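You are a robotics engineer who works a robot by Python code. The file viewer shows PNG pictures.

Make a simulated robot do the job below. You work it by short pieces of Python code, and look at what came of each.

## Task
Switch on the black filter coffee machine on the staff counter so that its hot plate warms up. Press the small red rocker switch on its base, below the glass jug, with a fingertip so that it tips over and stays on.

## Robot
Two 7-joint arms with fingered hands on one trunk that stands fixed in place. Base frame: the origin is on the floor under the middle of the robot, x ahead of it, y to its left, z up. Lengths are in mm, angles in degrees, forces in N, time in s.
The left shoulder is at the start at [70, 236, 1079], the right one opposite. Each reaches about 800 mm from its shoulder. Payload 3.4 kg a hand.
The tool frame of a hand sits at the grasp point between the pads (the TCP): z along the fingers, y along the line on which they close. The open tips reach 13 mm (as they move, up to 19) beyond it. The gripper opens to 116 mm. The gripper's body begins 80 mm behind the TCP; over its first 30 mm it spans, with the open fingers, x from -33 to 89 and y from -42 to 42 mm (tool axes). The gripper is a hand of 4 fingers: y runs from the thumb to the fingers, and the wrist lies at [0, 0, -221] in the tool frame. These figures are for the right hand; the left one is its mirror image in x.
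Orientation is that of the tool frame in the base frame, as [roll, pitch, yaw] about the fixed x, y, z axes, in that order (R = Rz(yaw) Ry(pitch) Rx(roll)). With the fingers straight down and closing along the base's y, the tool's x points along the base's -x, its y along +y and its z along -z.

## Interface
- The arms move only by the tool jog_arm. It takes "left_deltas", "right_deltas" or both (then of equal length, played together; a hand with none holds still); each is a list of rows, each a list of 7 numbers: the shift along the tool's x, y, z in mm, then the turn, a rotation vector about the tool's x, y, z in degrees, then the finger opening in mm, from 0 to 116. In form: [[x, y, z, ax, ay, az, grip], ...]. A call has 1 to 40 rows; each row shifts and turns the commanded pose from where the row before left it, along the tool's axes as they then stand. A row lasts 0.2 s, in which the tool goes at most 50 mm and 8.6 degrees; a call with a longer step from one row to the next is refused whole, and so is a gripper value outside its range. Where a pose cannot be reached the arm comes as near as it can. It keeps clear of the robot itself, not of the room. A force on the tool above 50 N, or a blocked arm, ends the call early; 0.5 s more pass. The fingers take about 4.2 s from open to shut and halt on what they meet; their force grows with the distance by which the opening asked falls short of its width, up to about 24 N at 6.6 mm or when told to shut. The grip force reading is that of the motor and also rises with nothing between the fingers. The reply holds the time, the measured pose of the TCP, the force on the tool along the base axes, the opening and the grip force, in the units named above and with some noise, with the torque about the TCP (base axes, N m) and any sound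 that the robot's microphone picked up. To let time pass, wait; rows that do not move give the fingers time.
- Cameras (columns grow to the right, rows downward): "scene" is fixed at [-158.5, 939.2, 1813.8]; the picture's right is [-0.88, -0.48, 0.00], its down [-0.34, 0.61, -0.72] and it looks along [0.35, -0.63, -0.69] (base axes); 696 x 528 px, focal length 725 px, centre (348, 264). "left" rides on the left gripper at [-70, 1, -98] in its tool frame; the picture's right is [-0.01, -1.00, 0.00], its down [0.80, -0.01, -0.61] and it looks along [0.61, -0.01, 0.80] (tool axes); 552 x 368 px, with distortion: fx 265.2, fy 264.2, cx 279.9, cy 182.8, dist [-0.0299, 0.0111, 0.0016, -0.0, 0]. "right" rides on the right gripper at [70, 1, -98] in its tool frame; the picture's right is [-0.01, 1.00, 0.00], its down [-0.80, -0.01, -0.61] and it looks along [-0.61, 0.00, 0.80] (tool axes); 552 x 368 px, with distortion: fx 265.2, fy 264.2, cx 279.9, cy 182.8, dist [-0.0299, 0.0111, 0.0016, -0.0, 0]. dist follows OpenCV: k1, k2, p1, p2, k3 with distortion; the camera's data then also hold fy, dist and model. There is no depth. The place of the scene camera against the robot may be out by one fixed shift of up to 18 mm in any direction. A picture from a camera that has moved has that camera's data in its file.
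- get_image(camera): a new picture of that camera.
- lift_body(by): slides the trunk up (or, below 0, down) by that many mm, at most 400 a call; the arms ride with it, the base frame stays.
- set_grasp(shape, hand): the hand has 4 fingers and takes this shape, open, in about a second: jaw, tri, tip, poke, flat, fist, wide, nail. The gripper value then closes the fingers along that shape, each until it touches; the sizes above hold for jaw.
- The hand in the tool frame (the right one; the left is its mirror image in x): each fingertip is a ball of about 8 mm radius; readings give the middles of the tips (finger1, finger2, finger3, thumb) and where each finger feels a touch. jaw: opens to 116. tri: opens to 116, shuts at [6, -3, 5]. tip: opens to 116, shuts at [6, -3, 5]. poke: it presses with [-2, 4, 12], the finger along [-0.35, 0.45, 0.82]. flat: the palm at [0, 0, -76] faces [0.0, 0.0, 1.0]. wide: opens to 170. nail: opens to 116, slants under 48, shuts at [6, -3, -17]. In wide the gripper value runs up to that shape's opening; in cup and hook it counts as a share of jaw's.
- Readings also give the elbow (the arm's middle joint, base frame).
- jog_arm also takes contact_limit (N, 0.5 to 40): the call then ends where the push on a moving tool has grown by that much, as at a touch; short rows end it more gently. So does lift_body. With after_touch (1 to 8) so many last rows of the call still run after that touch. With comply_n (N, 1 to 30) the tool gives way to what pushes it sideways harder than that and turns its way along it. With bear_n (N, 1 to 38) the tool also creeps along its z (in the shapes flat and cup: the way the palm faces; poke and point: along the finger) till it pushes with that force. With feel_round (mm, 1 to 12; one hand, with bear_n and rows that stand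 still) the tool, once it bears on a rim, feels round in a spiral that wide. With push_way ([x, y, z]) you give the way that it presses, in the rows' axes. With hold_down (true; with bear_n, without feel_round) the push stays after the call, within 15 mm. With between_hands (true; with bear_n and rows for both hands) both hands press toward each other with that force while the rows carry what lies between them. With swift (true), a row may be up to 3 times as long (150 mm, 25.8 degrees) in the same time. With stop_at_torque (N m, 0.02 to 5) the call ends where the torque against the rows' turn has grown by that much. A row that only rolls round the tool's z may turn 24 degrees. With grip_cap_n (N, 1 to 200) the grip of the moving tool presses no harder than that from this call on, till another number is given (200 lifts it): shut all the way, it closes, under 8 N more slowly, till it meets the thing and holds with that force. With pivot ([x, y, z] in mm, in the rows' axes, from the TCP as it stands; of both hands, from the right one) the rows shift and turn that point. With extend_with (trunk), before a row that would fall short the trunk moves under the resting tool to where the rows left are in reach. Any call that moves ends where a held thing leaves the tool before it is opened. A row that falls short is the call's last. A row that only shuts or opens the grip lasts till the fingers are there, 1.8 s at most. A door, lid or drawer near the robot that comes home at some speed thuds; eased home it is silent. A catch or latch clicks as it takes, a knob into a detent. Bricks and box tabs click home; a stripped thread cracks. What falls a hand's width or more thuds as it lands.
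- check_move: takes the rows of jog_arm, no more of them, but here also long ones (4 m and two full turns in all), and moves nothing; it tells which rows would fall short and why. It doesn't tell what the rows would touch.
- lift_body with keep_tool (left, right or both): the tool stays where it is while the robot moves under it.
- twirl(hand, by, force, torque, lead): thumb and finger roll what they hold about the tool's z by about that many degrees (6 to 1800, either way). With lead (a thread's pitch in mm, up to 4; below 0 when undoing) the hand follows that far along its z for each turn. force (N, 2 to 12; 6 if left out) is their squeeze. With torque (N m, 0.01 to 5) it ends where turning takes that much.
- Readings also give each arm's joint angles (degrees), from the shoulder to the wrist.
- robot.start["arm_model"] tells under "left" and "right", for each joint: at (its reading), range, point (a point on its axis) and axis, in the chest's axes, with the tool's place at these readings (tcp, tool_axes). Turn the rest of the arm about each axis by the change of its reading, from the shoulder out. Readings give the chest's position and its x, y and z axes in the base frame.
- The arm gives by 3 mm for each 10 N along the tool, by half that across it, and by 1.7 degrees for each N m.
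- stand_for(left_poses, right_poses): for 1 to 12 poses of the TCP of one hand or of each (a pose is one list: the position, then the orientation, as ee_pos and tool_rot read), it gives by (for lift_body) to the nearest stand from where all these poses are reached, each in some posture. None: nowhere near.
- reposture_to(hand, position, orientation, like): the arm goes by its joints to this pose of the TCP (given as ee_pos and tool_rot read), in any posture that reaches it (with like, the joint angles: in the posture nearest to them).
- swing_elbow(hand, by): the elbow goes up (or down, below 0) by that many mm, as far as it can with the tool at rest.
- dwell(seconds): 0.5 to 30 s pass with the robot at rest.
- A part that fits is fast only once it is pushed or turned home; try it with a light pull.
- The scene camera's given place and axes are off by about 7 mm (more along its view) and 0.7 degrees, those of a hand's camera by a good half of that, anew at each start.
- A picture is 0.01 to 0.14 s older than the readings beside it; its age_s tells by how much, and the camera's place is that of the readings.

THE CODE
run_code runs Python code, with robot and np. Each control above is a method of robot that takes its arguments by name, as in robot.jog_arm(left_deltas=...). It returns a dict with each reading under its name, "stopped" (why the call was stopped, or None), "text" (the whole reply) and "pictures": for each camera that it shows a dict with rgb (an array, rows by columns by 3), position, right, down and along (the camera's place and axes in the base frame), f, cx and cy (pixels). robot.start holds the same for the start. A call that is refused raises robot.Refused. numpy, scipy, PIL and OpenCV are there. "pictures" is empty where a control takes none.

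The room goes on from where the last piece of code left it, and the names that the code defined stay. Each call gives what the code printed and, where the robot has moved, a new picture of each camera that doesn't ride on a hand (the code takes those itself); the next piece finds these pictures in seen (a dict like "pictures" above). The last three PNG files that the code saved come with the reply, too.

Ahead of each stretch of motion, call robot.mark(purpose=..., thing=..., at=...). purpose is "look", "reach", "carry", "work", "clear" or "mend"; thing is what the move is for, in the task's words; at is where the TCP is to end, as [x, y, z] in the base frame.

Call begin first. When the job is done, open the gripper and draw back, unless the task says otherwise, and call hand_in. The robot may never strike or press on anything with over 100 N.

Request:
begin()

```text
The code runs in /workdir/runs/start0.
time_s: 0.0
left_ee_pos: [313.4, 358.3, 1128.1]
left_tool_rot: [-180.0, 0.0, 180.0]
left_wrist_force: [-0.5, -0.5, 0.4]
left_torque: [0.0, -0.01, 0.01]
left_opening: 116.1
left_grasp_force: 0.1
left_shape: jaw
left_fingertips: [[-19.7, 66.2, 5.8], [18.7, 66.0, 5.1], [18.1, -66.2, 4.4], [-19.6, -66.2, 4.5]]
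left_joint angles: [16.5, 120.5, 18.9, 109.3, -47.4, 110.1, -62.1]
left_elbow: [54.4, 466.5, 1229.7]
right_ee_pos: [472.4, 48.8, 1158.5]
right_tool_rot: [-179.9, 0.0, -180.0]
right_wrist_force: [0.2, -0.1, -0.4]
right_torque: [-0.01, 0.0, -0.01]
right_opening: 115.7
right_grasp_force: 0.2
right_shape: jaw
right_fingertips: [[19.2, 66.6, 5.1], [-18.1, 65.8, 4.7], [-19.6, -65.8, 4.8], [19.0, -66.4, 5.3]]
right_joint angles: [129.6, -16.7, -99.9, 24.6, -53.5, 115.1, 136.3]
right_elbow: [269.0, -127.5, 1234.9]
trunk travel left (down, up): [-586.0, 354.0]
chest position: [2.7, 1.6, 1078.3]
chest axes: [[1.0, 0.0, -0.002], [0.0, 1.0, -0.0018], [0.002, 0.0018, 1.0]]
at 0 s; pictures: scene
```

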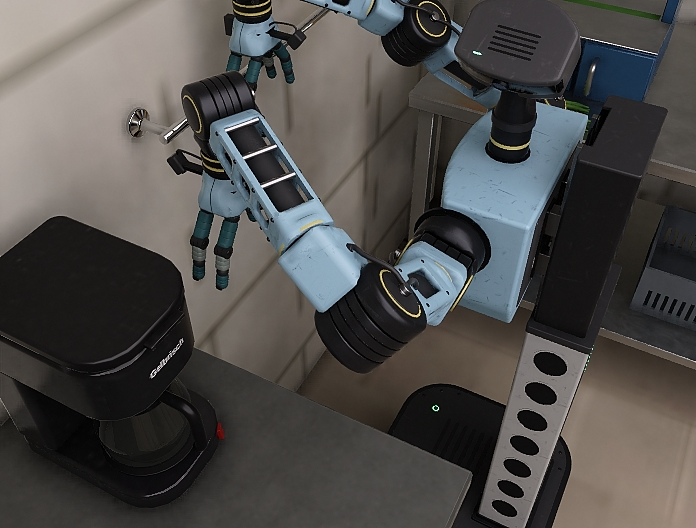

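```python
from PIL import Image
import os
print(robot.start.keys())
for c in ['scene','left','right']:
    r=robot.get_image(camera=c)
    p=r['pictures'][c]
    print(c,{k:v for k,v in p.items() if k!='rgb'})
    globals()['p0_'+c]=p
    im=Image.fromarray(p['rgb'])
    im.resize((im.width*2,im.height*2),Image.LANCZOS).save(c+'0.png')
print(robot.start['arm_model'])
```

```text
dict_keys(['stopped', 'text', 'time_s', 'left_ee_pos', 'left_tool_rot', 'left_wrist_force', 'left_torque', 'left_opening', 'left_grasp_force', 'left_shape', 'left_fingertips', 'left_joint angles', 'left_elbow', 'right_ee_pos', 'right_tool_rot', 'right_wrist_force', 'right_torque', 'right_opening', 'right_grasp_force', 'right_shape', 'right_fingertips', 'right_joint angles', 'right_elbow', 'trunk travel left (down, up)', 'chest position', 'chest axes', 'pictures', 'arm_model'])
scene {'position': array([-158.5,  939.2, 1813.8]), 'right': array([-0.8751, -0.484 ,  0.    ]), 'down': array([-0.3356,  0.6068, -0.7206]), 'along': array([ 0.3487, -0.6306, -0.6934]), 'f': 725.3, 'cx': 348.0, 'cy': 264.0, 'age_s': 0.042}
left {'position': array([ 382.4,  358.5, 1224.9]), 'right': array([ 0.0094, -1.    ,  0.0014]), 'down': array([-0.7945, -0.0067,  0.6073]), 'along': array([-0.6073, -0.0069, -0.7945]), 'f': 265.2, 'cx': 279.9, 'cy': 182.8, 'fy': 264.2, 'dist': array([-0.0299,  0.0111,  0.0016, -0.    ,  0.    ]), 'model': 'radial', 'age_s': 0.041}
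right {'position': array([ 404.3,   49.2, 1256.4]), 'right': array([ 0.009,  1.   , -0.002]), 'down': array([ 0.7957, -0.006 ,  0.6057]), 'along': array([ 0.6057, -0.0071, -0.7957]), 'f': 265.2, 'cx': 279.9, 'cy': 182.8, 'fy': 264.2, 'dist': array([-0.0299,  0.0111,  0.0016, -0.    ,  0.    ]), 'model': 'radial', 'age_s': 0.046}
{'left': {'at': [16.45, 120.5, 18.91, 109.35, -47.37, 110.11, -62.05], 'range': [[-66.0, 170.0], [-23.0, 147.0], [-147.0, 147.0], [2.0, 144.0], [-164.0, 164.0], [-115.0, 115.0], [-172.0, 172.0]], 'point': [[67.8, 167.3, 0.5], [67.8, 234.2, 0.6], [56.0, 304.8, 40.7], [52.0, 464.9, 149.5], [136.3, 443.7, 201.3], [307.3, 352.7, 272.6], [307.5, 352.8, 217.6]], 'axis': [[0.0, -1.0, -0.0018], [0.9585, -0.0005, 0.2852], [0.1447, -0.8608, -0.488], [0.5431, 0.4814, -0.688], [-0.8284, 0.4412, -0.3451], [0.4689, 0.8832, 0.0037], [-0.0029, -0.0027, 1.0]], 'slides': [False, False, False, False, False, False, False], 'tcp': [308.0, 353.3, 51.1], 'tool_axes': [[-1.0, 0.0003, -0.0029], [0.0003, 1.0, 0.0027], [0.0029, 0.0027, -1.0]]}, 'right': {'at': [129.62, -16.71, -99.88, 24.59, -53.51, 115.09, 136.25], 'range': [[-66.0, 170.0], [-23.0, 147.0], [-147.0, 147.0], [2.0, 144.0], [-164.0, 164.0], [-115.0, 115.0], [-172.0, 172.0]], 'point': [[67.8, -171.1, -0.1], [67.8, -238.0, -0.2], [128.3, -214.5, 50.1], [266.2, -132.6, 158.5], [338.5, -90.4, 215.4], [467.4, 44.5, 303.7], [467.6, 44.6, 248.7]], 'axis': [[0.0, -1.0, -0.0018], [0.6392, 0.0014, -0.769], [0.7366, 0.2864, 0.6128], [-0.6677, 0.1631, 0.7264], [0.6248, 0.6532, 0.4277], [-0.7225, 0.6914, -0.0005], [0.0032, 0.0025, -1.0]], 'slides': [False, False, False, False, False, False, False], 'tcp': [468.1, 45.0, 82.3], 'tool_axes': [[-1.0, -0.0001, -0.0032], [-0.0001, 1.0, 0.0025], [0.0032, 0.0025, -1.0]]}}
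at 0 s; pictures: scene0.png, left0.png, right0.png
```

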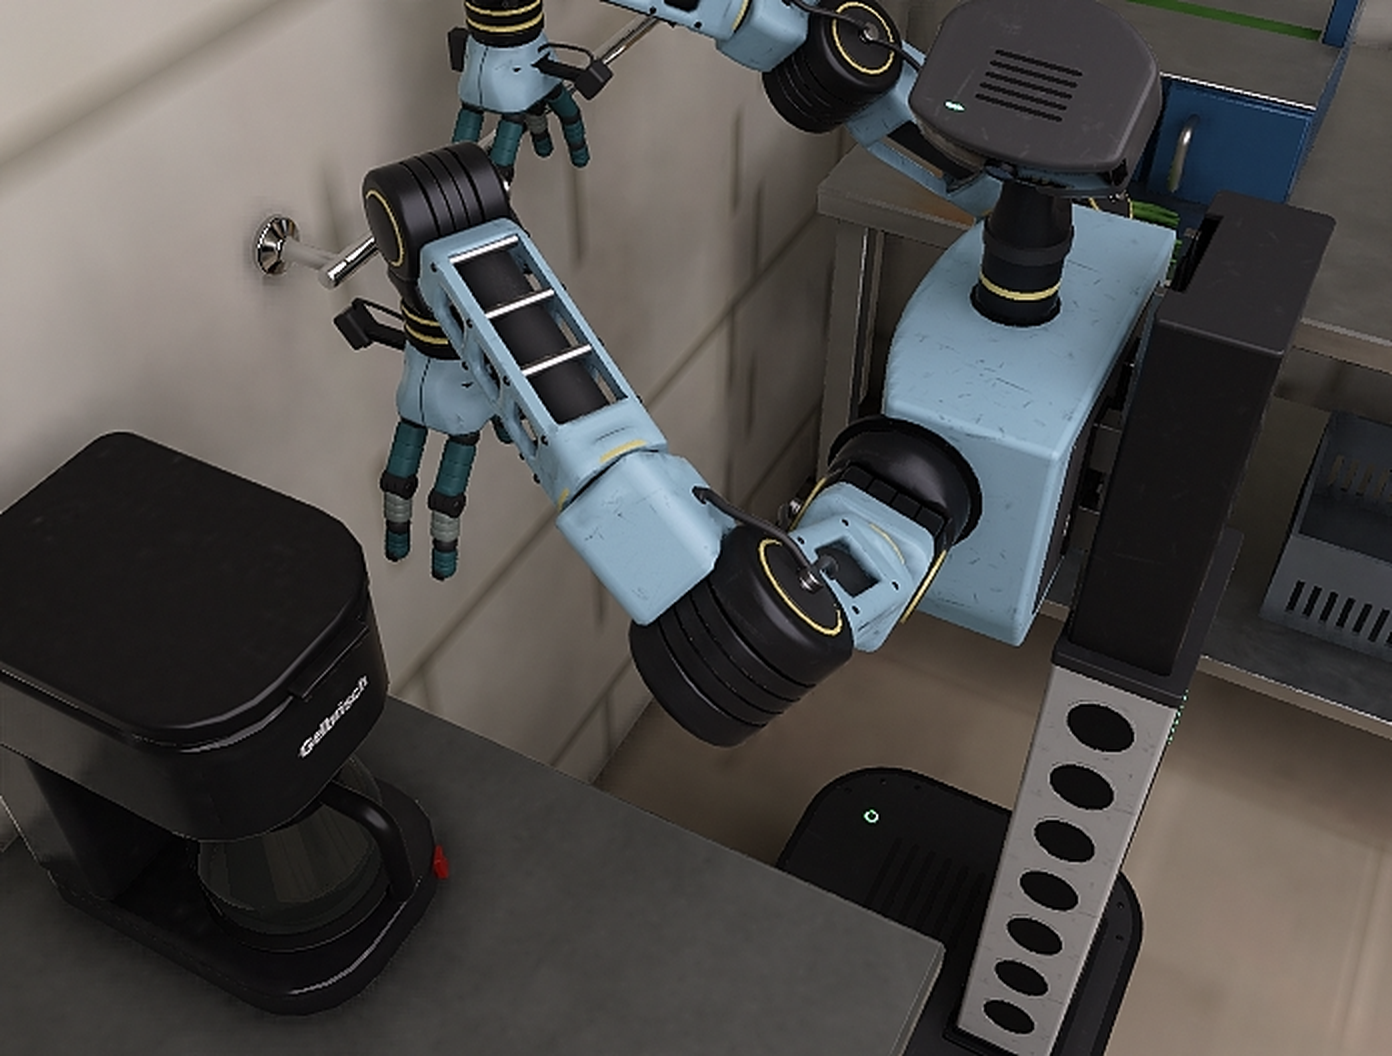

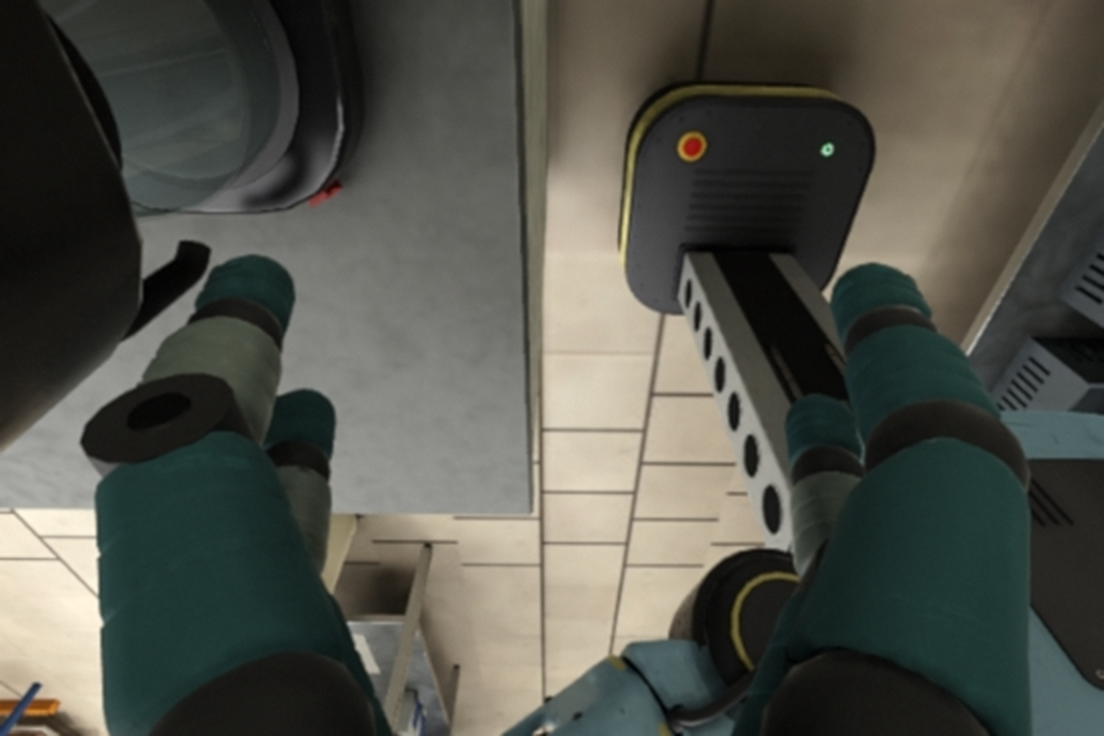

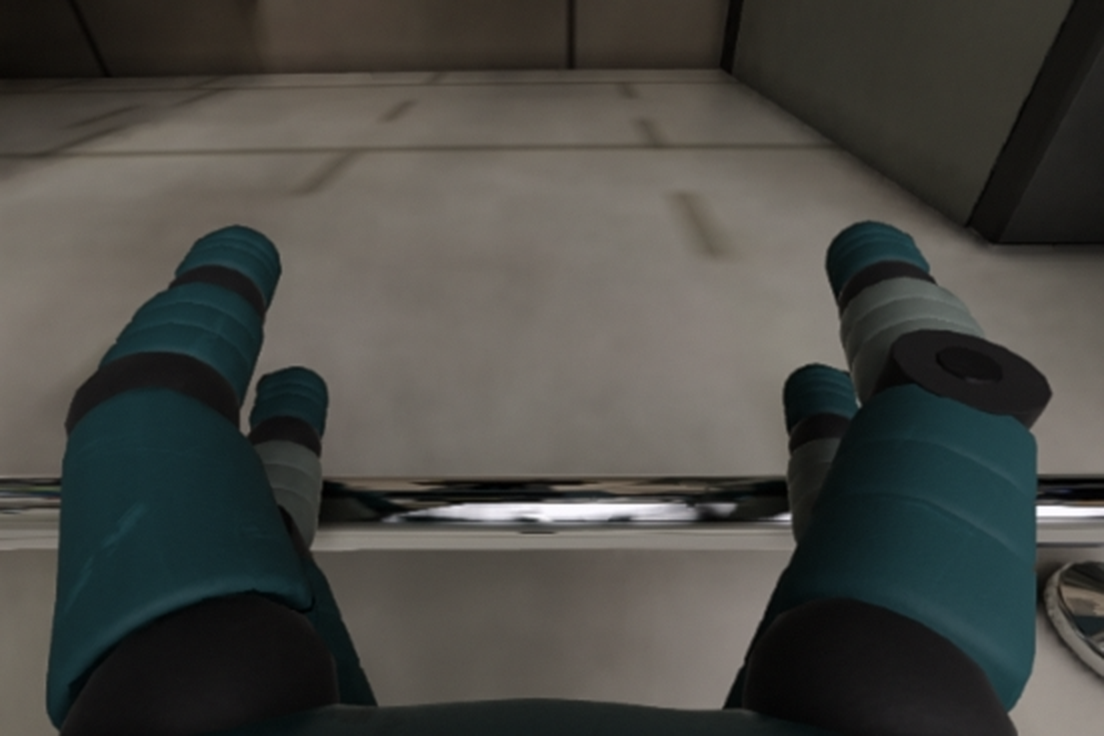

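```python
import cv2
from scipy.spatial.transform import Rotation as Rot
def ray(p,u,v):
    if 'dist' in p:
        K=np.array([[p['f'],0,p['cx']],[0,p['fy'],p['cy']],[0,0,1]])
        x,y=cv2.undistortPoints(np.array([[[u,v]]],float),K,np.array(p['dist']))[0,0]
    else:
        x=(u-p['cx'])/p['f'];y=(v-p['cy'])/p['f']
    d=x*np.array(p['right'])+y*np.array(p['down'])+np.array(p['along'])
    return np.array(p['position'],float),d/np.linalg.norm(d)
def tri(*rs):
    A=np.zeros((3,3));b=np.zeros(3)
    for o,d in rs:
        M=np.eye(3)-np.outer(d,d);A+=M;b+=M@o
    X=np.linalg.solve(A,b)
    return X,[float(np.linalg.norm(np.cross(X-o,d))) for o,d in rs]
def onz(r,z):
    o,d=r;return o+d*(z-o[2])/d[2]
def proj(p,X):
    q=np.array(X,float)-p['position'];c=np.array([q@p['right'],q@p['down'],q@p['along']])
    if 'dist' in p:
        K=np.array([[p['f'],0,p['cx']],[0,p['fy'],p['cy']],[0,0,1]])
        return cv2.projectPoints(c[None],np.zeros(3),np.zeros(3),K,np.array(p['dist']))[0][0,0]
    return np.array([p['cx']+p['f']*c[0]/c[2],p['cy']+p['f']*c[1]/c[2]])
def crop(p,box,s,name,g=1.0):
    a=p['rgb'] if isinstance(p,dict) else p
    a=(255*(a/255.)**g).astype(np.uint8)
    im=Image.fromarray(a).crop(box);im=im.resize((im.width*s,im.height*s),Image.BICUBIC);im.save(name)
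def avg(c,n=8):
    ps=[robot.get_image(camera=c)['pictures'][c] for i in range(n)]
    p=dict(ps[-1]);p['rgb']=np.mean([q['rgb'].astype(float) for q in ps],0)
    for k in ['position','right','down','along']: p[k]=np.mean([q[k] for q in ps],0)
    return p
S0=avg('scene');L0=avg('left')
crop(S0,(180,400,250,465),14,'a.png',0.6)
crop(L0,(130,65,200,130),14,'b.png',0.6)
crop(S0,(0,200,300,528),4,'c.png',0.5)
print(tri(ray(S0,220,431),ray(L0,163,97)))
print(tri(ray(S0,472,472),ray(L0,265.5,256.5)))
```

```text
(array([280.09579204, 505.55322229, 911.0618183 ]), [11.66172689957337, 11.661726899573415])
(array([-54.31189311, 384.87640559, 893.84359559]), [2.8448207111736554, 2.8448207111736847])
at 0 s; pictures: a.png, b.png, c.png
```

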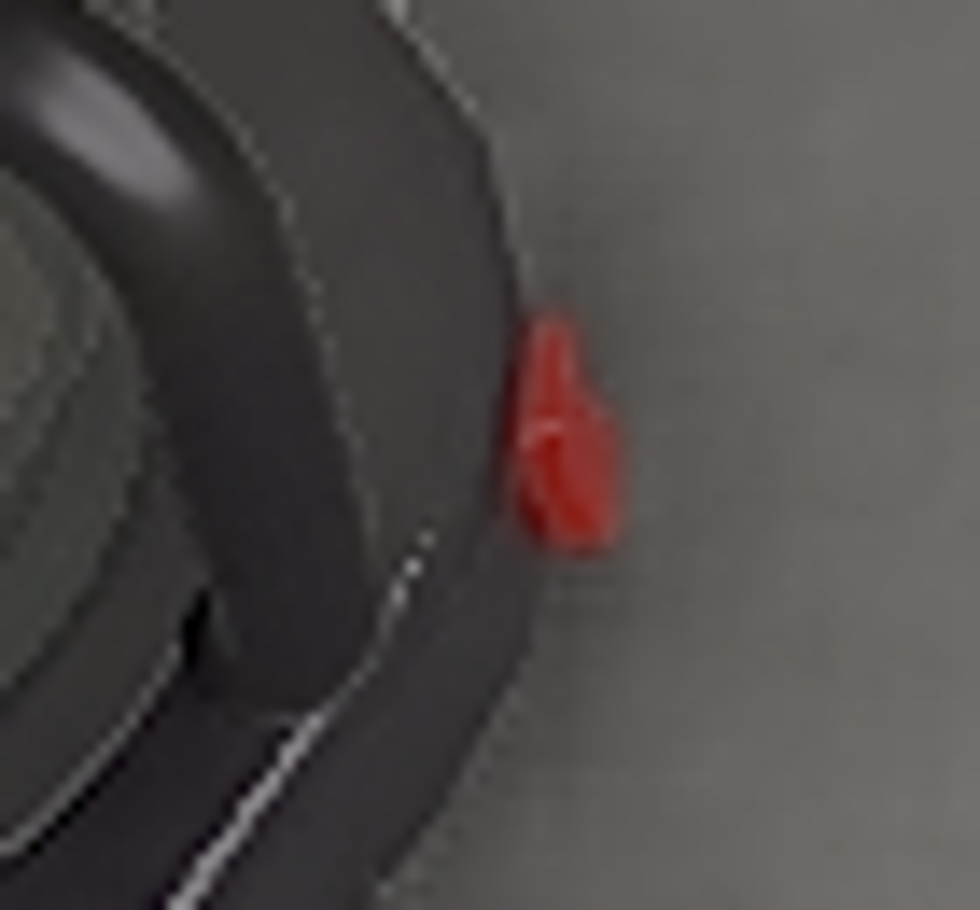

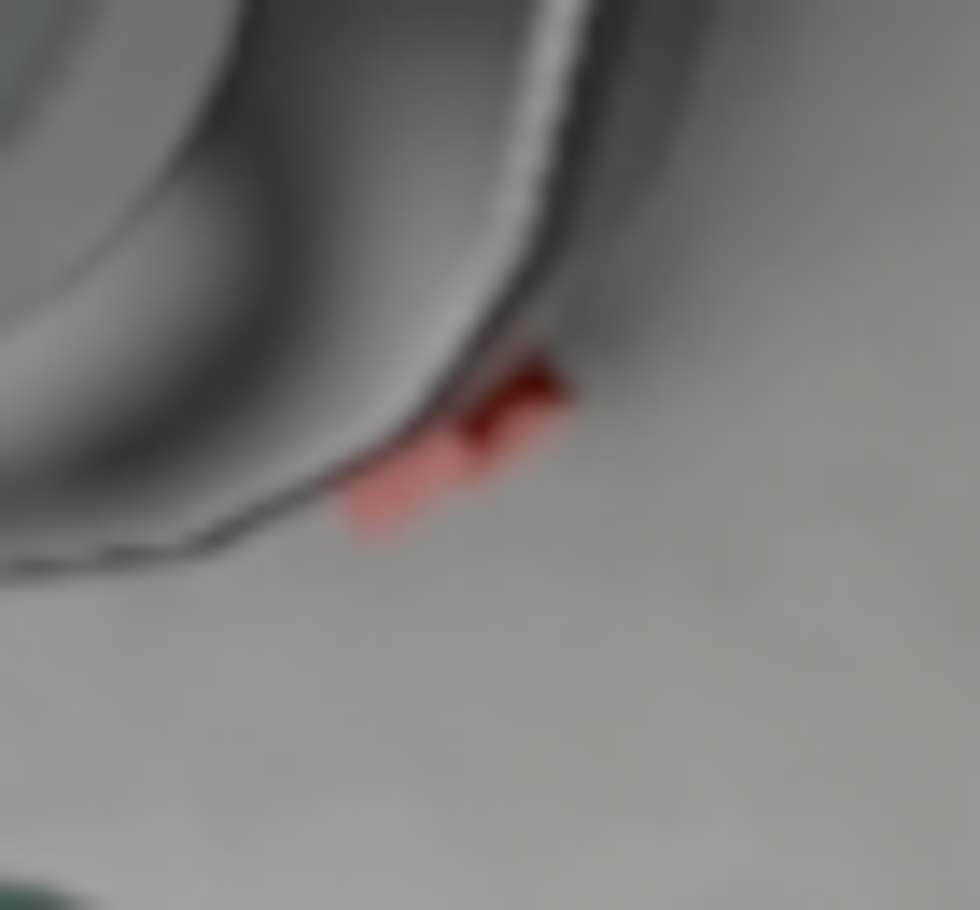

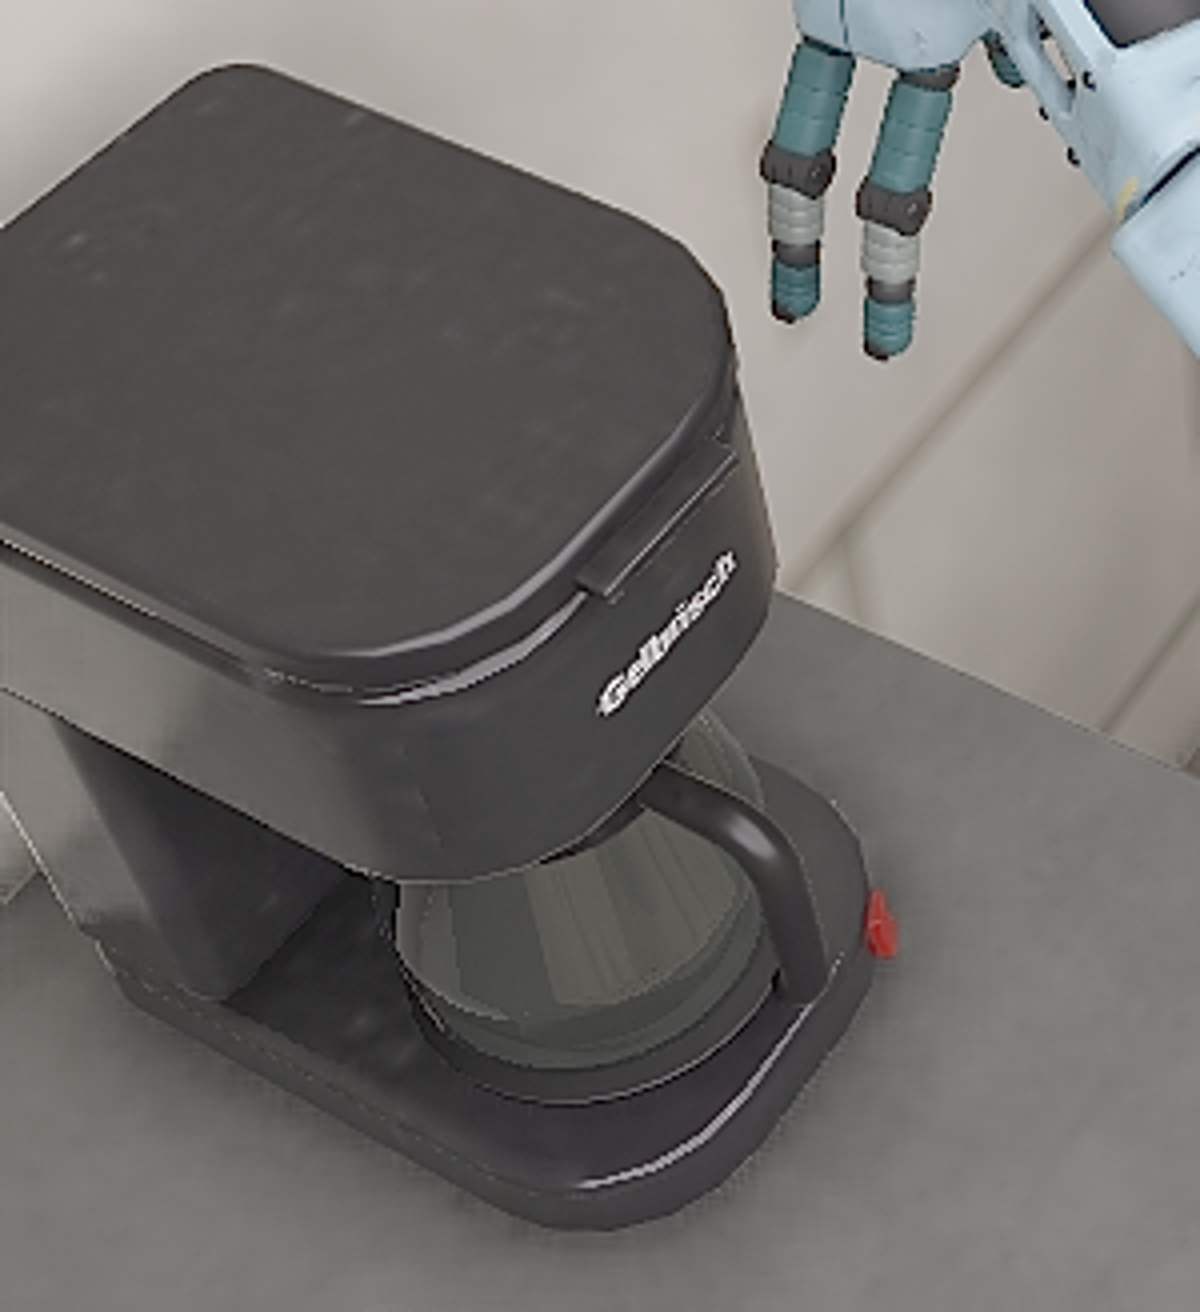

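```python
from PIL import ImageDraw
st=robot.start
def pose(r,h): return np.array(r[h+'_ee_pos']),Rot.from_euler('xyz',r[h+'_tool_rot'],degrees=True).as_matrix()
def overlay(p,pts,box,s,name,g=0.6):
    a=(255*(np.array(p['rgb'])/255.)**g).astype(np.uint8)
    im=Image.fromarray(a).crop(box);im=im.resize((im.width*s,im.height*s),Image.BICUBIC)
    d=ImageDraw.Draw(im)
    for X in pts:
        u,v=proj(p,X);u=(u+.5-box[0])*s;v=(v+.5-box[1])*s
        d.ellipse((u-3,v-3,u+3,v+3),outline=(255,255,0))
    im.save(name)
T={}
for h in ['left','right']:
    P,R=pose(st,h)
    T[h]=[P+R@np.array(t) for t in st[h+'_fingertips']]
    for X in T[h]: print(h,X.round(1),proj(S0,X).round(1), proj(L0,X).round(1))
overlay(S0,T['left'],(170,200,290,310),9,'a.png')
overlay(S0,T['right'],(210,10,330,120),9,'b.png')
overlay(L0,T['left'],(0,0,552,368),2,'c.png')
```

```text
left [ 333.1  424.5 1122.3] [213.4 279.6] [122.5 127.5]
left [ 294.7  424.3 1123. ] [236.8 289.1] [148.4 197.3]
left [ 295.3  292.1 1123.7] [289.7 230.9] [408.8 199. ]
left [ 333.   292.1 1123.6] [267.9 222.7] [435.5 131.5]
right [ 453.2  115.4 1153.3] [264.8 124.4] [ 3690026.8 -1479754.4]
right [ 490.5  114.6 1153.7] [246.3 117.9] [-1.89999390e+08  9.85758522e+07]
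right [ 492.   -17.  1153.8] [288.   82.1] [-1.17124416e+09  3.95923324e+08]
right [ 453.4  -17.6 1153.3] [306.8  87.6] [21643276.5 -5572724.7]
at 0 s; pictures: a.png, b.png, c.png
```

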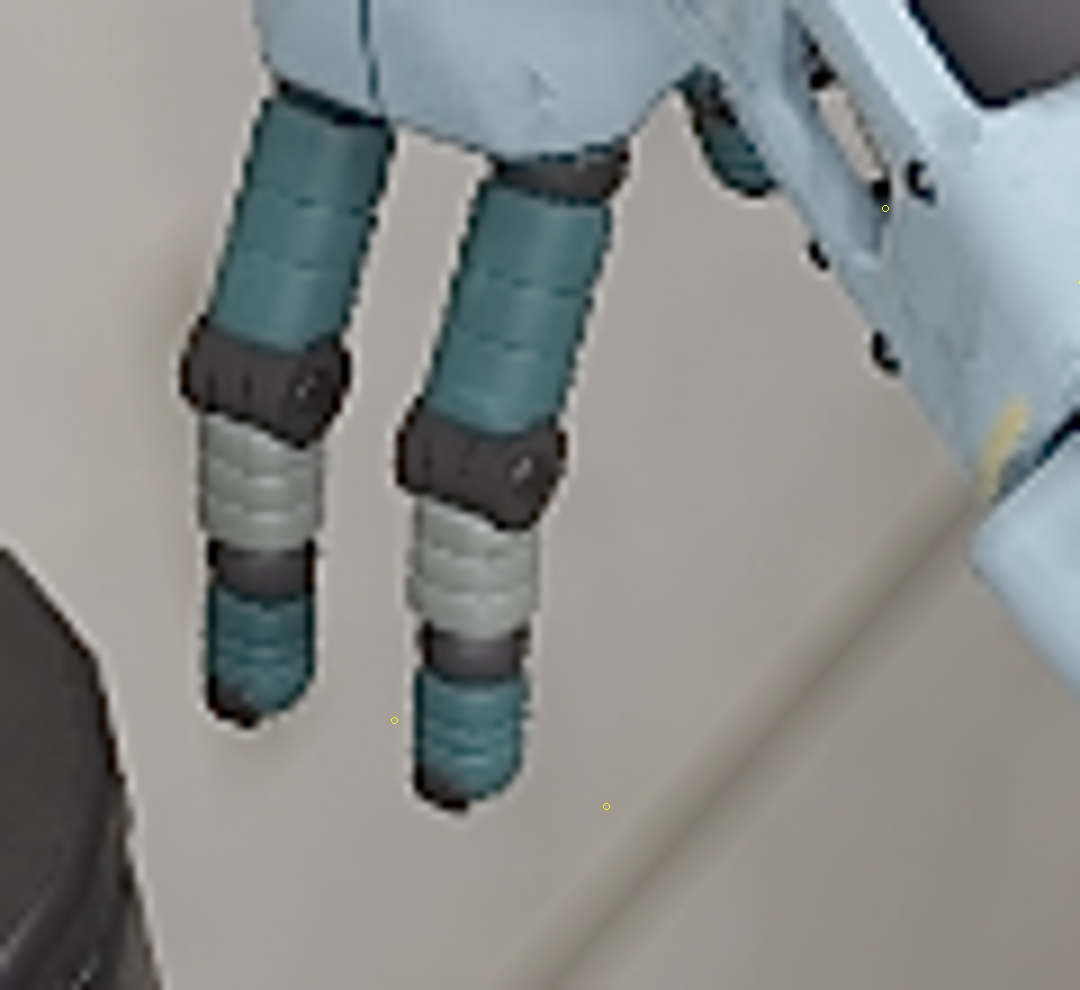

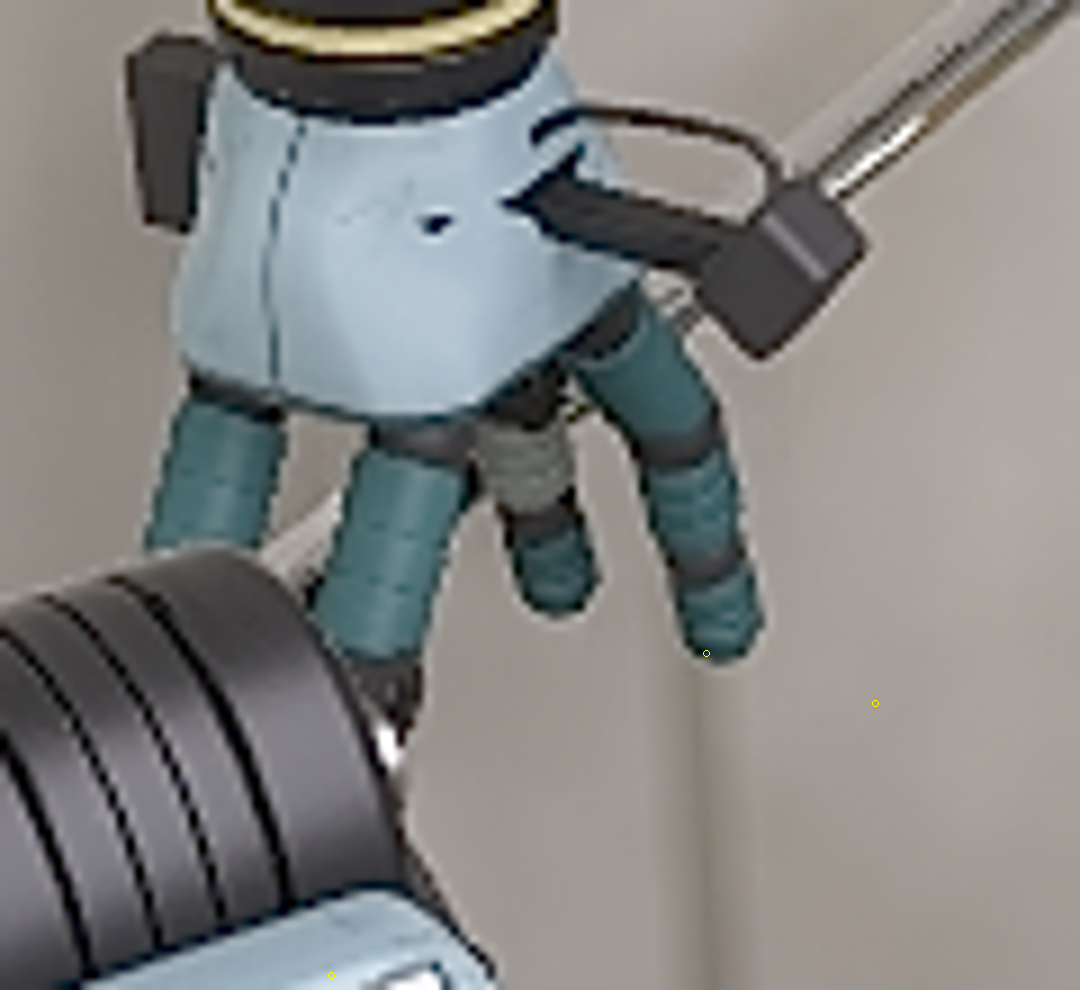

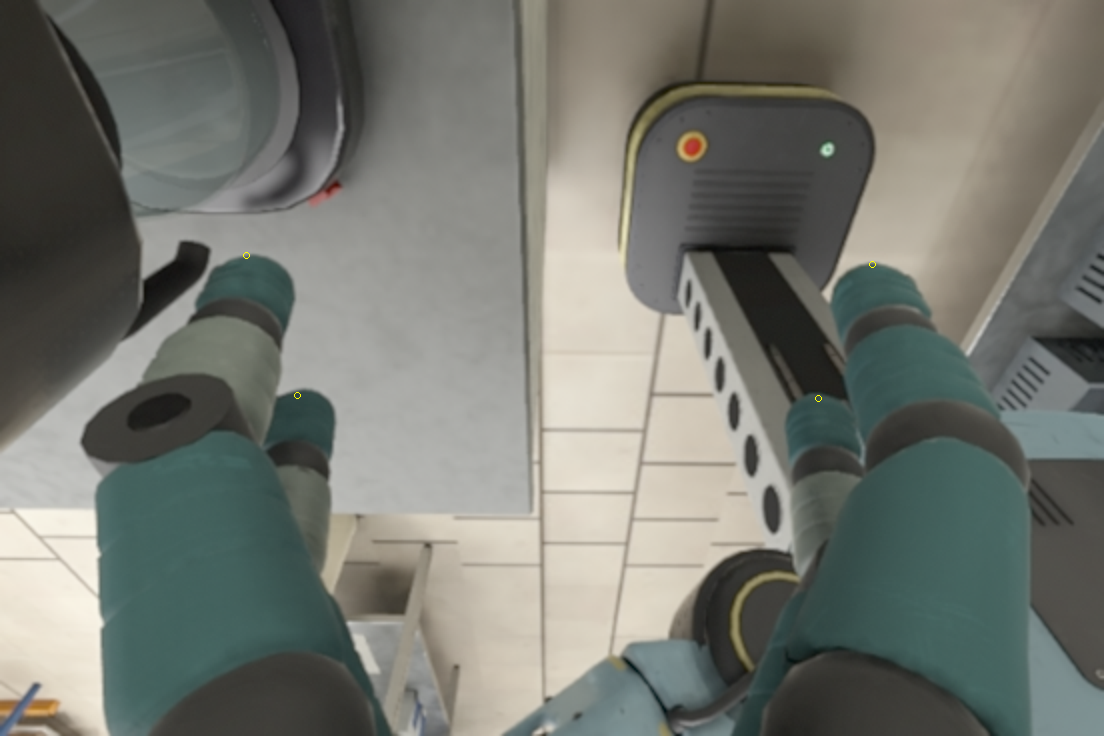

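```python
crop(L0,(80,110,190,240),8,'a.png',0.6)
crop(L0,(380,60,490,240),6,'b.png',0.6)
crop(S0,(380,370,500,490),8,'c.png',0.6)
def centroid(p,box,fn):
    a=np.array(p['rgb'],float)[box[1]:box[3],box[0]:box[2]]
    w=np.clip(fn(a),0,None);yy,xx=np.mgrid[box[1]:box[3],box[0]:box[2]]
    return (w*xx).sum()/w.sum(),(w*yy).sum()/w.sum()
print(centroid(S0,(425,398,446,418),lambda a:a[...,1]-70),centroid(L0,(405,66,422,84),lambda a:a[...,1]-85))
red=lambda a:np.minimum(a[...,0]-a[...,1]-12,35)
print(centroid(S0,(205,415,235,445),red),centroid(L0,(150,85,175,110),red))
```

```text
(np.float64(435.1279895581404), np.float64(407.7688586893931)) (np.float64(413.20377992927126), np.float64(74.43156124992753))
(np.float64(219.76092462454963), np.float64(431.357400206899)) (np.float64(161.68769658567717), np.float64(97.22441537129052))
at 0 s; pictures: a.png, b.png, c.png
```

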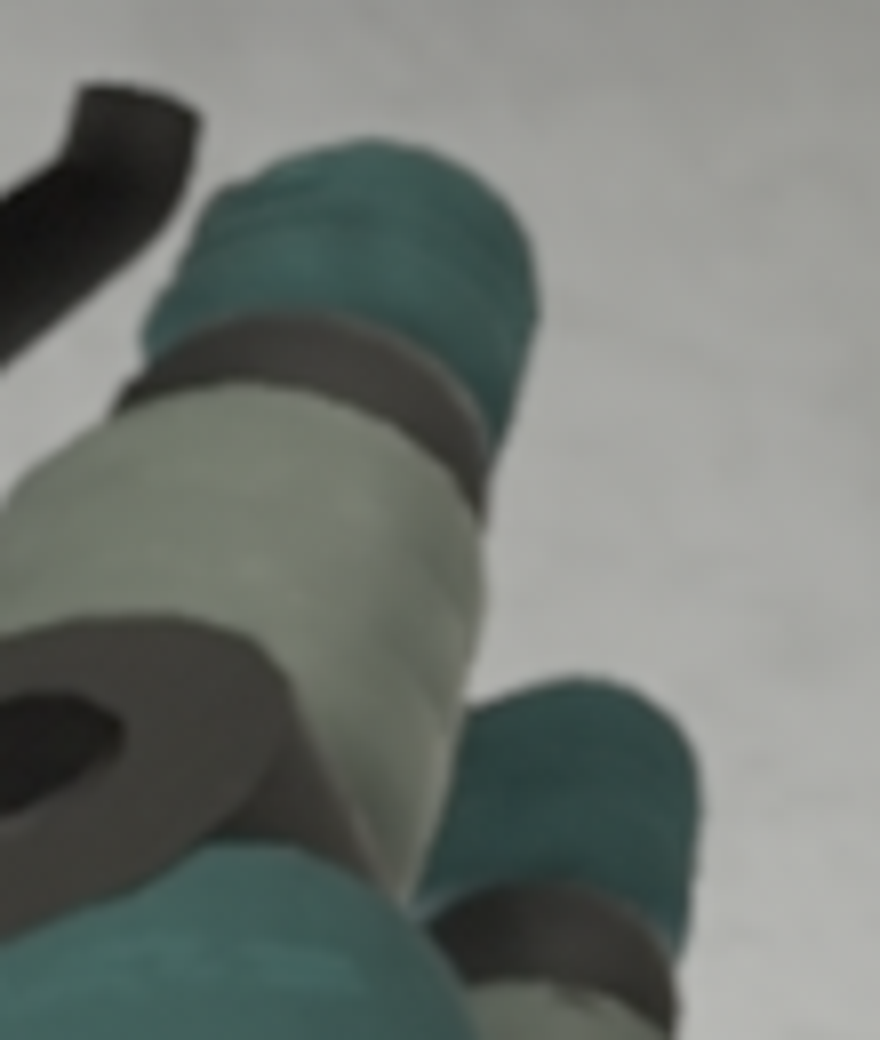

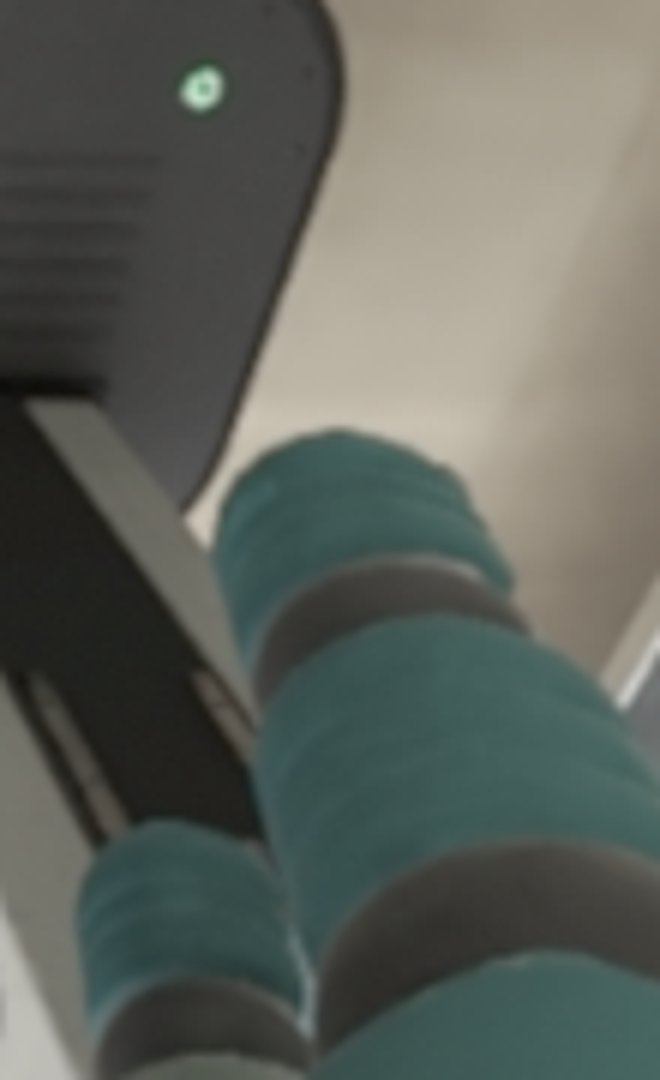

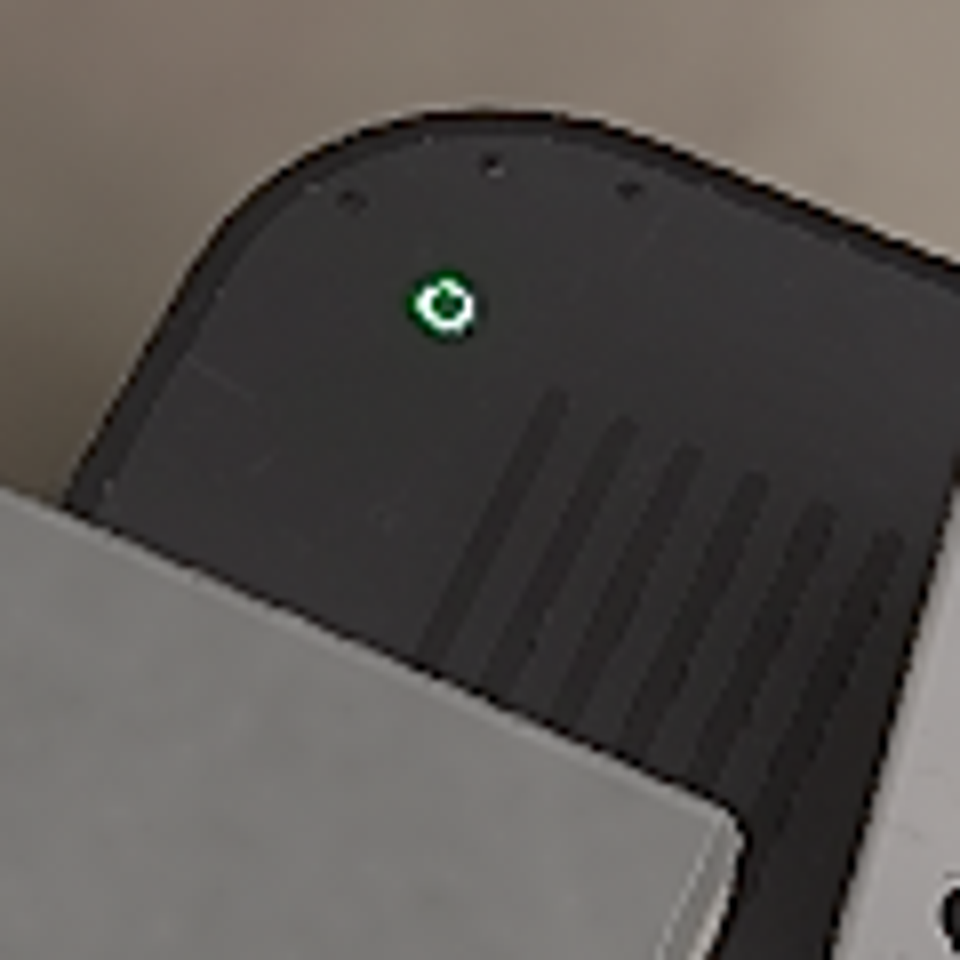

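```python
from scipy.optimize import least_squares
def adj(p,x):
    q=dict(p);B=np.array([p['right'],p['down'],p['along']]).T
    B2=B@Rot.from_rotvec(x[3:6],degrees=True).as_matrix()
    q['position']=np.array(p['position'])+B@x[:3];q['right'],q['down'],q['along']=B2.T
    return q
so=[(T['left'][0],(198.4,273.7)),(T['left'][1],(221.5,283.1)),(T['left'][3],(253,215.6)),(T['right'][2],(271.4,73.2)),(T['right'][3],(289.6,78.4))]
lo=[(T['left'][0],(126,146.8)),(T['left'][1],(151.4,209.9)),(T['left'][2],(408.2,211.7)),(T['left'][3],(435.7,150.7))]
sh=[((219.8,431.4),(162.3,96.8)),((435.1,407.8),(413.2,74.4)),((470.1,471.4),(265.5,256.5))]
def res(x):
    S=adj(S0,x[:6]);L=adj(L0,x[6:12]);r=[]
    r+=list(x[:3]/11)+list(x[3:6]/.6)+list(x[6:9]/3.5)+list(x[9:12]/.4)
    for X,uv in so: r+=list((proj(S,X)-uv)/1.)
    for X,uv in lo: r+=list((proj(L,X)-uv)/3.)
    for i,(a,b) in enumerate(sh):
        X=x[12+3*i:15+3*i];r+=list((proj(S,X)-a)/1.)+list((proj(L,X)-b)/.8)
    return np.array(r)
x0=np.r_[np.zeros(12),np.concatenate([tri(ray(S0,*a),ray(L0,*b))[0] for a,b in sh])]
f=least_squares(res,x0);xc=f.x;np.set_printoptions(suppress=True,precision=2,linewidth=150)
print(xc[:12],xc[12:].reshape(-1,3),f.fun,sep='\n')
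Sc=adj(S0,xc[:6]);Lc=adj(L0,xc[6:12])
zs=xc[14]
for uv in [(156.5,103),(170.5,93),(168,89.5),(154,100)]: print('sw',onz(ray(Lc,*uv),zs))
for uv in [(220.5,422.5),(223.5,438),(217,436)]: print('swS',onz(ray(Sc,*uv),zs))
print('handle end',tri(ray(Sc,201,448),ray(Lc,97,123)))
for uv in [(70,105),(100,106),(130,105.5),(144,104),(158,96.5),(168,84),(173,60),(170,20)]: print('base',onz(ray(Lc,*uv),zs+12))
for uv in [(258,5),(262,130),(265,256),(10,254)]: print('counter',onz(ray(Lc,*uv),xc[20]))
```

```text
[ 2.98  0.88  6.73 -0.58  0.94  0.75 -0.49 -6.81 -1.64  0.16 -0.07 -0.1 ]
[[ 274.87  504.95  895.81]
 [ 137.89 -117.98  242.21]
 [ -68.01  384.45  876.24]]
[ 0.27  0.08  0.61 -0.97  1.57  1.25 -0.14 -1.95 -0.47  0.39 -0.19 -0.25 -0.45 -0.09  0.34 -0.26 -0.5  -0.1  -0.07  0.16  0.77  0.39  0.12 -0.76
 -0.04  0.32  0.14  0.42 -0.24 -0.55  0.13 -0.02 -0.06 -0.05  0.1  -0.11 -0.13 -0.09 -0.12  0.12  0.16  0.11]
sw [266.81 514.31 895.81]
sw [279.62 493.47 895.81]
sw [283.96 495.55 895.81]
sw [270.7  516.44 895.81]
swS [282.76 492.08 895.81]
swS [263.89 511.64 895.81]
swS [274.1  513.28 895.81]
handle end (array([260.52, 563.01, 945.78]), [2.2255118861534737, 2.2255118861534324])
base [268.67 616.89 907.81]
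base [267.41 579.93 907.81]
base [268.08 542.3  907.81]
base [270.   524.36 907.81]
base [279.36 504.64 907.81]
base [294.25 488.99 907.81]
base [320.66 477.15 907.81]
base [359.31 471.53 907.81]
counter [371.07 383.05 876.24]
counter [220.55 383.08 876.24]
counter [-66.09 385.65 876.24]
counter [-67.99 923.74 876.24]
at 0 s; pictures: none, as the robot has not moved
```

```python
from scipy.spatial.transform import Slerp
SW=np.array([274.,504,896]);az=32.
def nvec(az): return np.array([np.cos(np.radians(az)),np.sin(np.radians(az)),0])
n=nvec(az);lat=np.cross([0,0,1],n)
P0,R0=pose(st,'left')
Rd=np.diag([-1.,1,-1])
def Rtool(tilt,yaw): return Rot.from_rotvec(-lat*tilt,degrees=True).as_matrix()@Rot.from_euler('z',yaw,degrees=True).as_matrix()@Rd
tipT=np.array([2.,4,12]);fT=np.array([.35,.45,.82])
def rows_from(poses,P,R,g):
    rows=[]
    for p,r in poses:
        rows.append([float(v) for v in np.r_[R.T@(p-P),Rot.from_matrix(R.T@r).as_rotvec(degrees=True),g]]);P,R=p,r
    return rows
def path(Pa,Ra,Pb,Rb,N,ctrl=None,ease=True):
    sl=Slerp([0,1],Rot.from_matrix([Ra,Rb]));out=[]
    for i in range(1,N+1):
        s=i/N
        if ease: s=s*s*(3-2*s)
        p=Pa+(Pb-Pa)*s if ctrl is None else (1-s)**2*Pa+2*s*(1-s)*ctrl+s*s*Pb
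        out.append((p,sl(s).as_matrix()))
    return out
for tilt in [15,25,35]:
  for yaw in [-96,-75,-55]:
    R=Rtool(tilt,yaw);fd=R@fT
    Pp=SW-R@tipT;Ps=Pp-45*n+[0,0,20]
    ps=path(P0,R0,Ps,R,22,ctrl=np.array([230,400,1010.]))+path(Ps,R,Pp+5*n,R,4)
    r=robot.check_move(left_deltas=rows_from(ps,P0,R0,116))
    print(tilt,yaw,'finger',fd,'wrist',Pp+R@[0,0,-221],'cam',Pp+R@[-70,1,-98]);print('   ',r['text'])
```

```text
15 -96 finger [ 0.65  0.4  -0.64] wrist [ 218.8   470.55 1119.93] cam [240.7  418.46 990.17]
    left hand would fall short: row 19, 20, 21, 25 (row 19: joint 4, 7 at its end (1 is at the shoulder); short by 6.0 mm and 3.0 degrees; another posture of the arm reaches the last pose; with extend_with the robot looks for a place from which the rows are in reach)
left fingertips at the last pose, as now bent (base frame): [[333.0, 475.0, 912.0], [336.0, 513.0, 918.0], [208.0, 529.0, 891.0], [205.0, 491.0, 885.0]]
15 -75 finger [ 0.51  0.56 -0.65] wrist [ 219.64  469.16 1119.92] cam [266.28 419.02 996.06]
    every row is in reach
left fingertips at the last pose, as now bent (base frame): [[338.0, 498.0, 917.0], [328.0, 535.0, 920.0], [204.0, 503.0, 887.0], [215.0, 466.0, 884.0]]
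15 -55 finger [ 0.34  0.65 -0.68] wrist [ 220.84  468.18 1120.05] cam [ 288.67  428.2  1002.45]
    every row is in reach
left fingertips at the last pose, as now bent (base frame): [[336.0, 521.0, 919.0], [314.0, 552.0, 919.0], [210.0, 478.0, 885.0], [231.0, 447.0, 885.0]]
25 -96 finger [ 0.73  0.46 -0.5 ] wrist [ 186.65  450.47 1105.32] cam [227.78 410.39 975.96]
    left hand would fall short: row 13, 14, 15, 16, 17, 18, 19, 20, 22 (row 13: joint 4 at its end (1 is at the shoulder); short by 14.0 mm and 6.0 degrees; another posture of the arm reaches the last pose; with extend_with the robot looks for a place from which the rows are in reach)
left fingertips at the last pose, as now bent (base frame): [[330.0, 473.0, 918.0], [332.0, 510.0, 928.0], [209.0, 529.0, 884.0], [207.0, 493.0, 874.0]]
25 -75 finger [ 0.6   0.61 -0.52] wrist [ 187.5   449.07 1105.31] cam [252.21 410.23 985.58]
    left hand would fall short: row 13, 14, 15, 16, 17, 18, 19, 20 (row 13: joint 4 at its end (1 is at the shoulder); short by 12.0 mm and 4.0 degrees; another posture of the arm reaches the last pose; with extend_with the robot looks for a place from which the rows are in reach)
left fingertips at the last pose, as now bent (base frame): [[335.0, 496.0, 925.0], [324.0, 532.0, 930.0], [207.0, 504.0, 876.0], [217.0, 468.0, 872.0]]
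25 -55 finger [ 0.43  0.71 -0.56] wrist [ 188.67  448.08 1105.53] cam [273.35 418.63 996.02]
    left hand would fall short: row 13, 14, 15, 16, 17, 18, 19, 20 (row 13: joint 4 at its end (1 is at the shoulder); short by 9.0 mm and 2.0 degrees; another posture of the arm reaches the last pose; with extend_with the robot looks for a place from which the rows are in reach)
left fingertips at the last pose, as now bent (base frame): [[332.0, 518.0, 929.0], [310.0, 549.0, 929.0], [212.0, 480.0, 873.0], [234.0, 449.0, 874.0]]
35 -96 finger [ 0.8   0.5  -0.34] wrist [ 157.15  432.03 1084.35] cam [217.15 403.75 959.33]
    left hand would fall short: row 11, 12, 13, 14, 15, 16, 17, 18, 19, 20, 21 (row 11: joint 4 at its end (1 is at the shoulder); short by 5.0 mm and 2.0 degrees; the last pose is in reach with the trunk moved by -100.0 mm; with extend_with the robot looks for a place from which the rows are in reach)
left fingertips at the last pose, as now bent (base frame): [[326.0, 471.0, 923.0], [327.0, 507.0, 936.0], [211.0, 531.0, 876.0], [211.0, 495.0, 863.0]]
35 -75 finger [ 0.66  0.65 -0.37] wrist [ 157.99  430.64 1084.33] cam [239.9  402.53 972.39]
    left hand would fall short: row 11, 12, 13, 14, 15, 16, 17, 18, 19, 20, 21 (row 11: joint 4 at its end (1 is at the shoulder); short by 4.0 mm and 1.0 degrees; the last pose is in reach with the trunk moved by -100.0 mm; with extend_with the robot looks for a place from which the rows are in reach)
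left fingertips at the last pose, as now bent (base frame): [[330.0, 493.0, 933.0], [318.0, 529.0, 939.0], [210.0, 507.0, 867.0], [222.0, 471.0, 860.0]]
35 -55 finger [ 0.5   0.75 -0.42] wrist [ 159.13  429.62 1084.63] cam [259.22 409.79 986.55]
    left hand would fall short: row 12, 13, 14, 15, 16, 17, 18, 19, 20 (row 12: joint 4 at its end (1 is at the shoulder); short by 15.0 mm and 4.0 degrees; the last pose is in reach with the trunk moved by -100.0 mm; with extend_with the robot looks for a place from which the rows are in reach)
left fingertips at the last pose, as now bent (base frame): [[326.0, 515.0, 938.0], [304.0, 546.0, 937.0], [216.0, 483.0, 862.0], [238.0, 452.0, 863.0]]
at 0 s; pictures: scene
```

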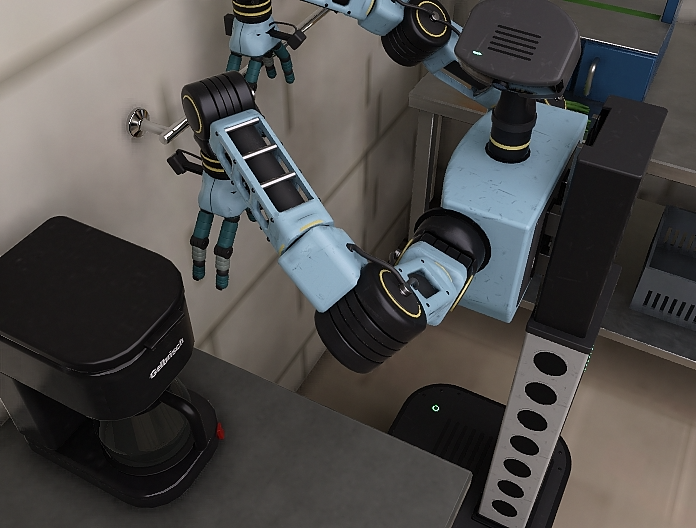

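```python
robot.mark(purpose='reach',thing='red rocker switch of the coffee machine',at=[238,481,922])
r=robot.set_grasp(shape='poke',hand='left');print(r['text'])
r1=r
L1=avg('left');S1=avg('scene')
P1,R1=pose(r,'left')
tips=[P1+R1@np.array(t) for t in r['left_fingertips']]
overlay(adj(L1,xc[6:12]),tips,(0,0,552,368),2,'a.png')
overlay(adj(S1,xc[:6]),tips,(150,130,310,310),6,'b.png')
```

```text
time_s: 1.6
left_ee_pos: [310.9, 357.5, 1127.5]
left_tool_rot: [-179.9, 0.0, 180.0]
left_wrist_force: [-0.1, 0.0, -0.6]
left_torque: [0.02, 0.02, -0.01]
left_opening: 0.1
left_grasp_force: 0.1
left_shape: poke
left_fingertips: [[-19.6, 14.2, -16.2], [18.8, 10.9, -19.1], [19.2, -11.2, -19.3], [-3.3, 0.7, 3.6]]
left_joint angles: [16.5, 120.5, 18.9, 109.3, -47.3, 110.3, -62.1]
left_elbow: [55.3, 469.3, 1225.2]
right_ee_pos: [472.0, 48.7, 1158.3]
right_tool_rot: [-179.9, -0.1, -180.0]
right_wrist_force: [-0.1, 0.1, 0.4]
right_torque: [0.01, -0.04, 0.04]
right_opening: 115.7
right_grasp_force: 0.1
right_shape: jaw
right_fingertips: [[19.2, 66.6, 5.1], [-18.1, 65.8, 4.7], [-19.6, -65.8, 4.8], [19.0, -66.4, 5.3]]
right_joint angles: [129.6, -16.6, -99.9, 24.7, -53.5, 115.1, 136.3]
right_elbow: [269.0, -129.3, 1236.9]
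trunk travel left (down, up): [-586.0, 354.0]
chest position: [2.7, 1.6, 1078.3]
chest axes: [[1.0, 0.0, -0.002], [0.0, 1.0, -0.0018], [0.002, 0.0018, 1.0]]
at 2 s; pictures: scene, a.png, b.png
```

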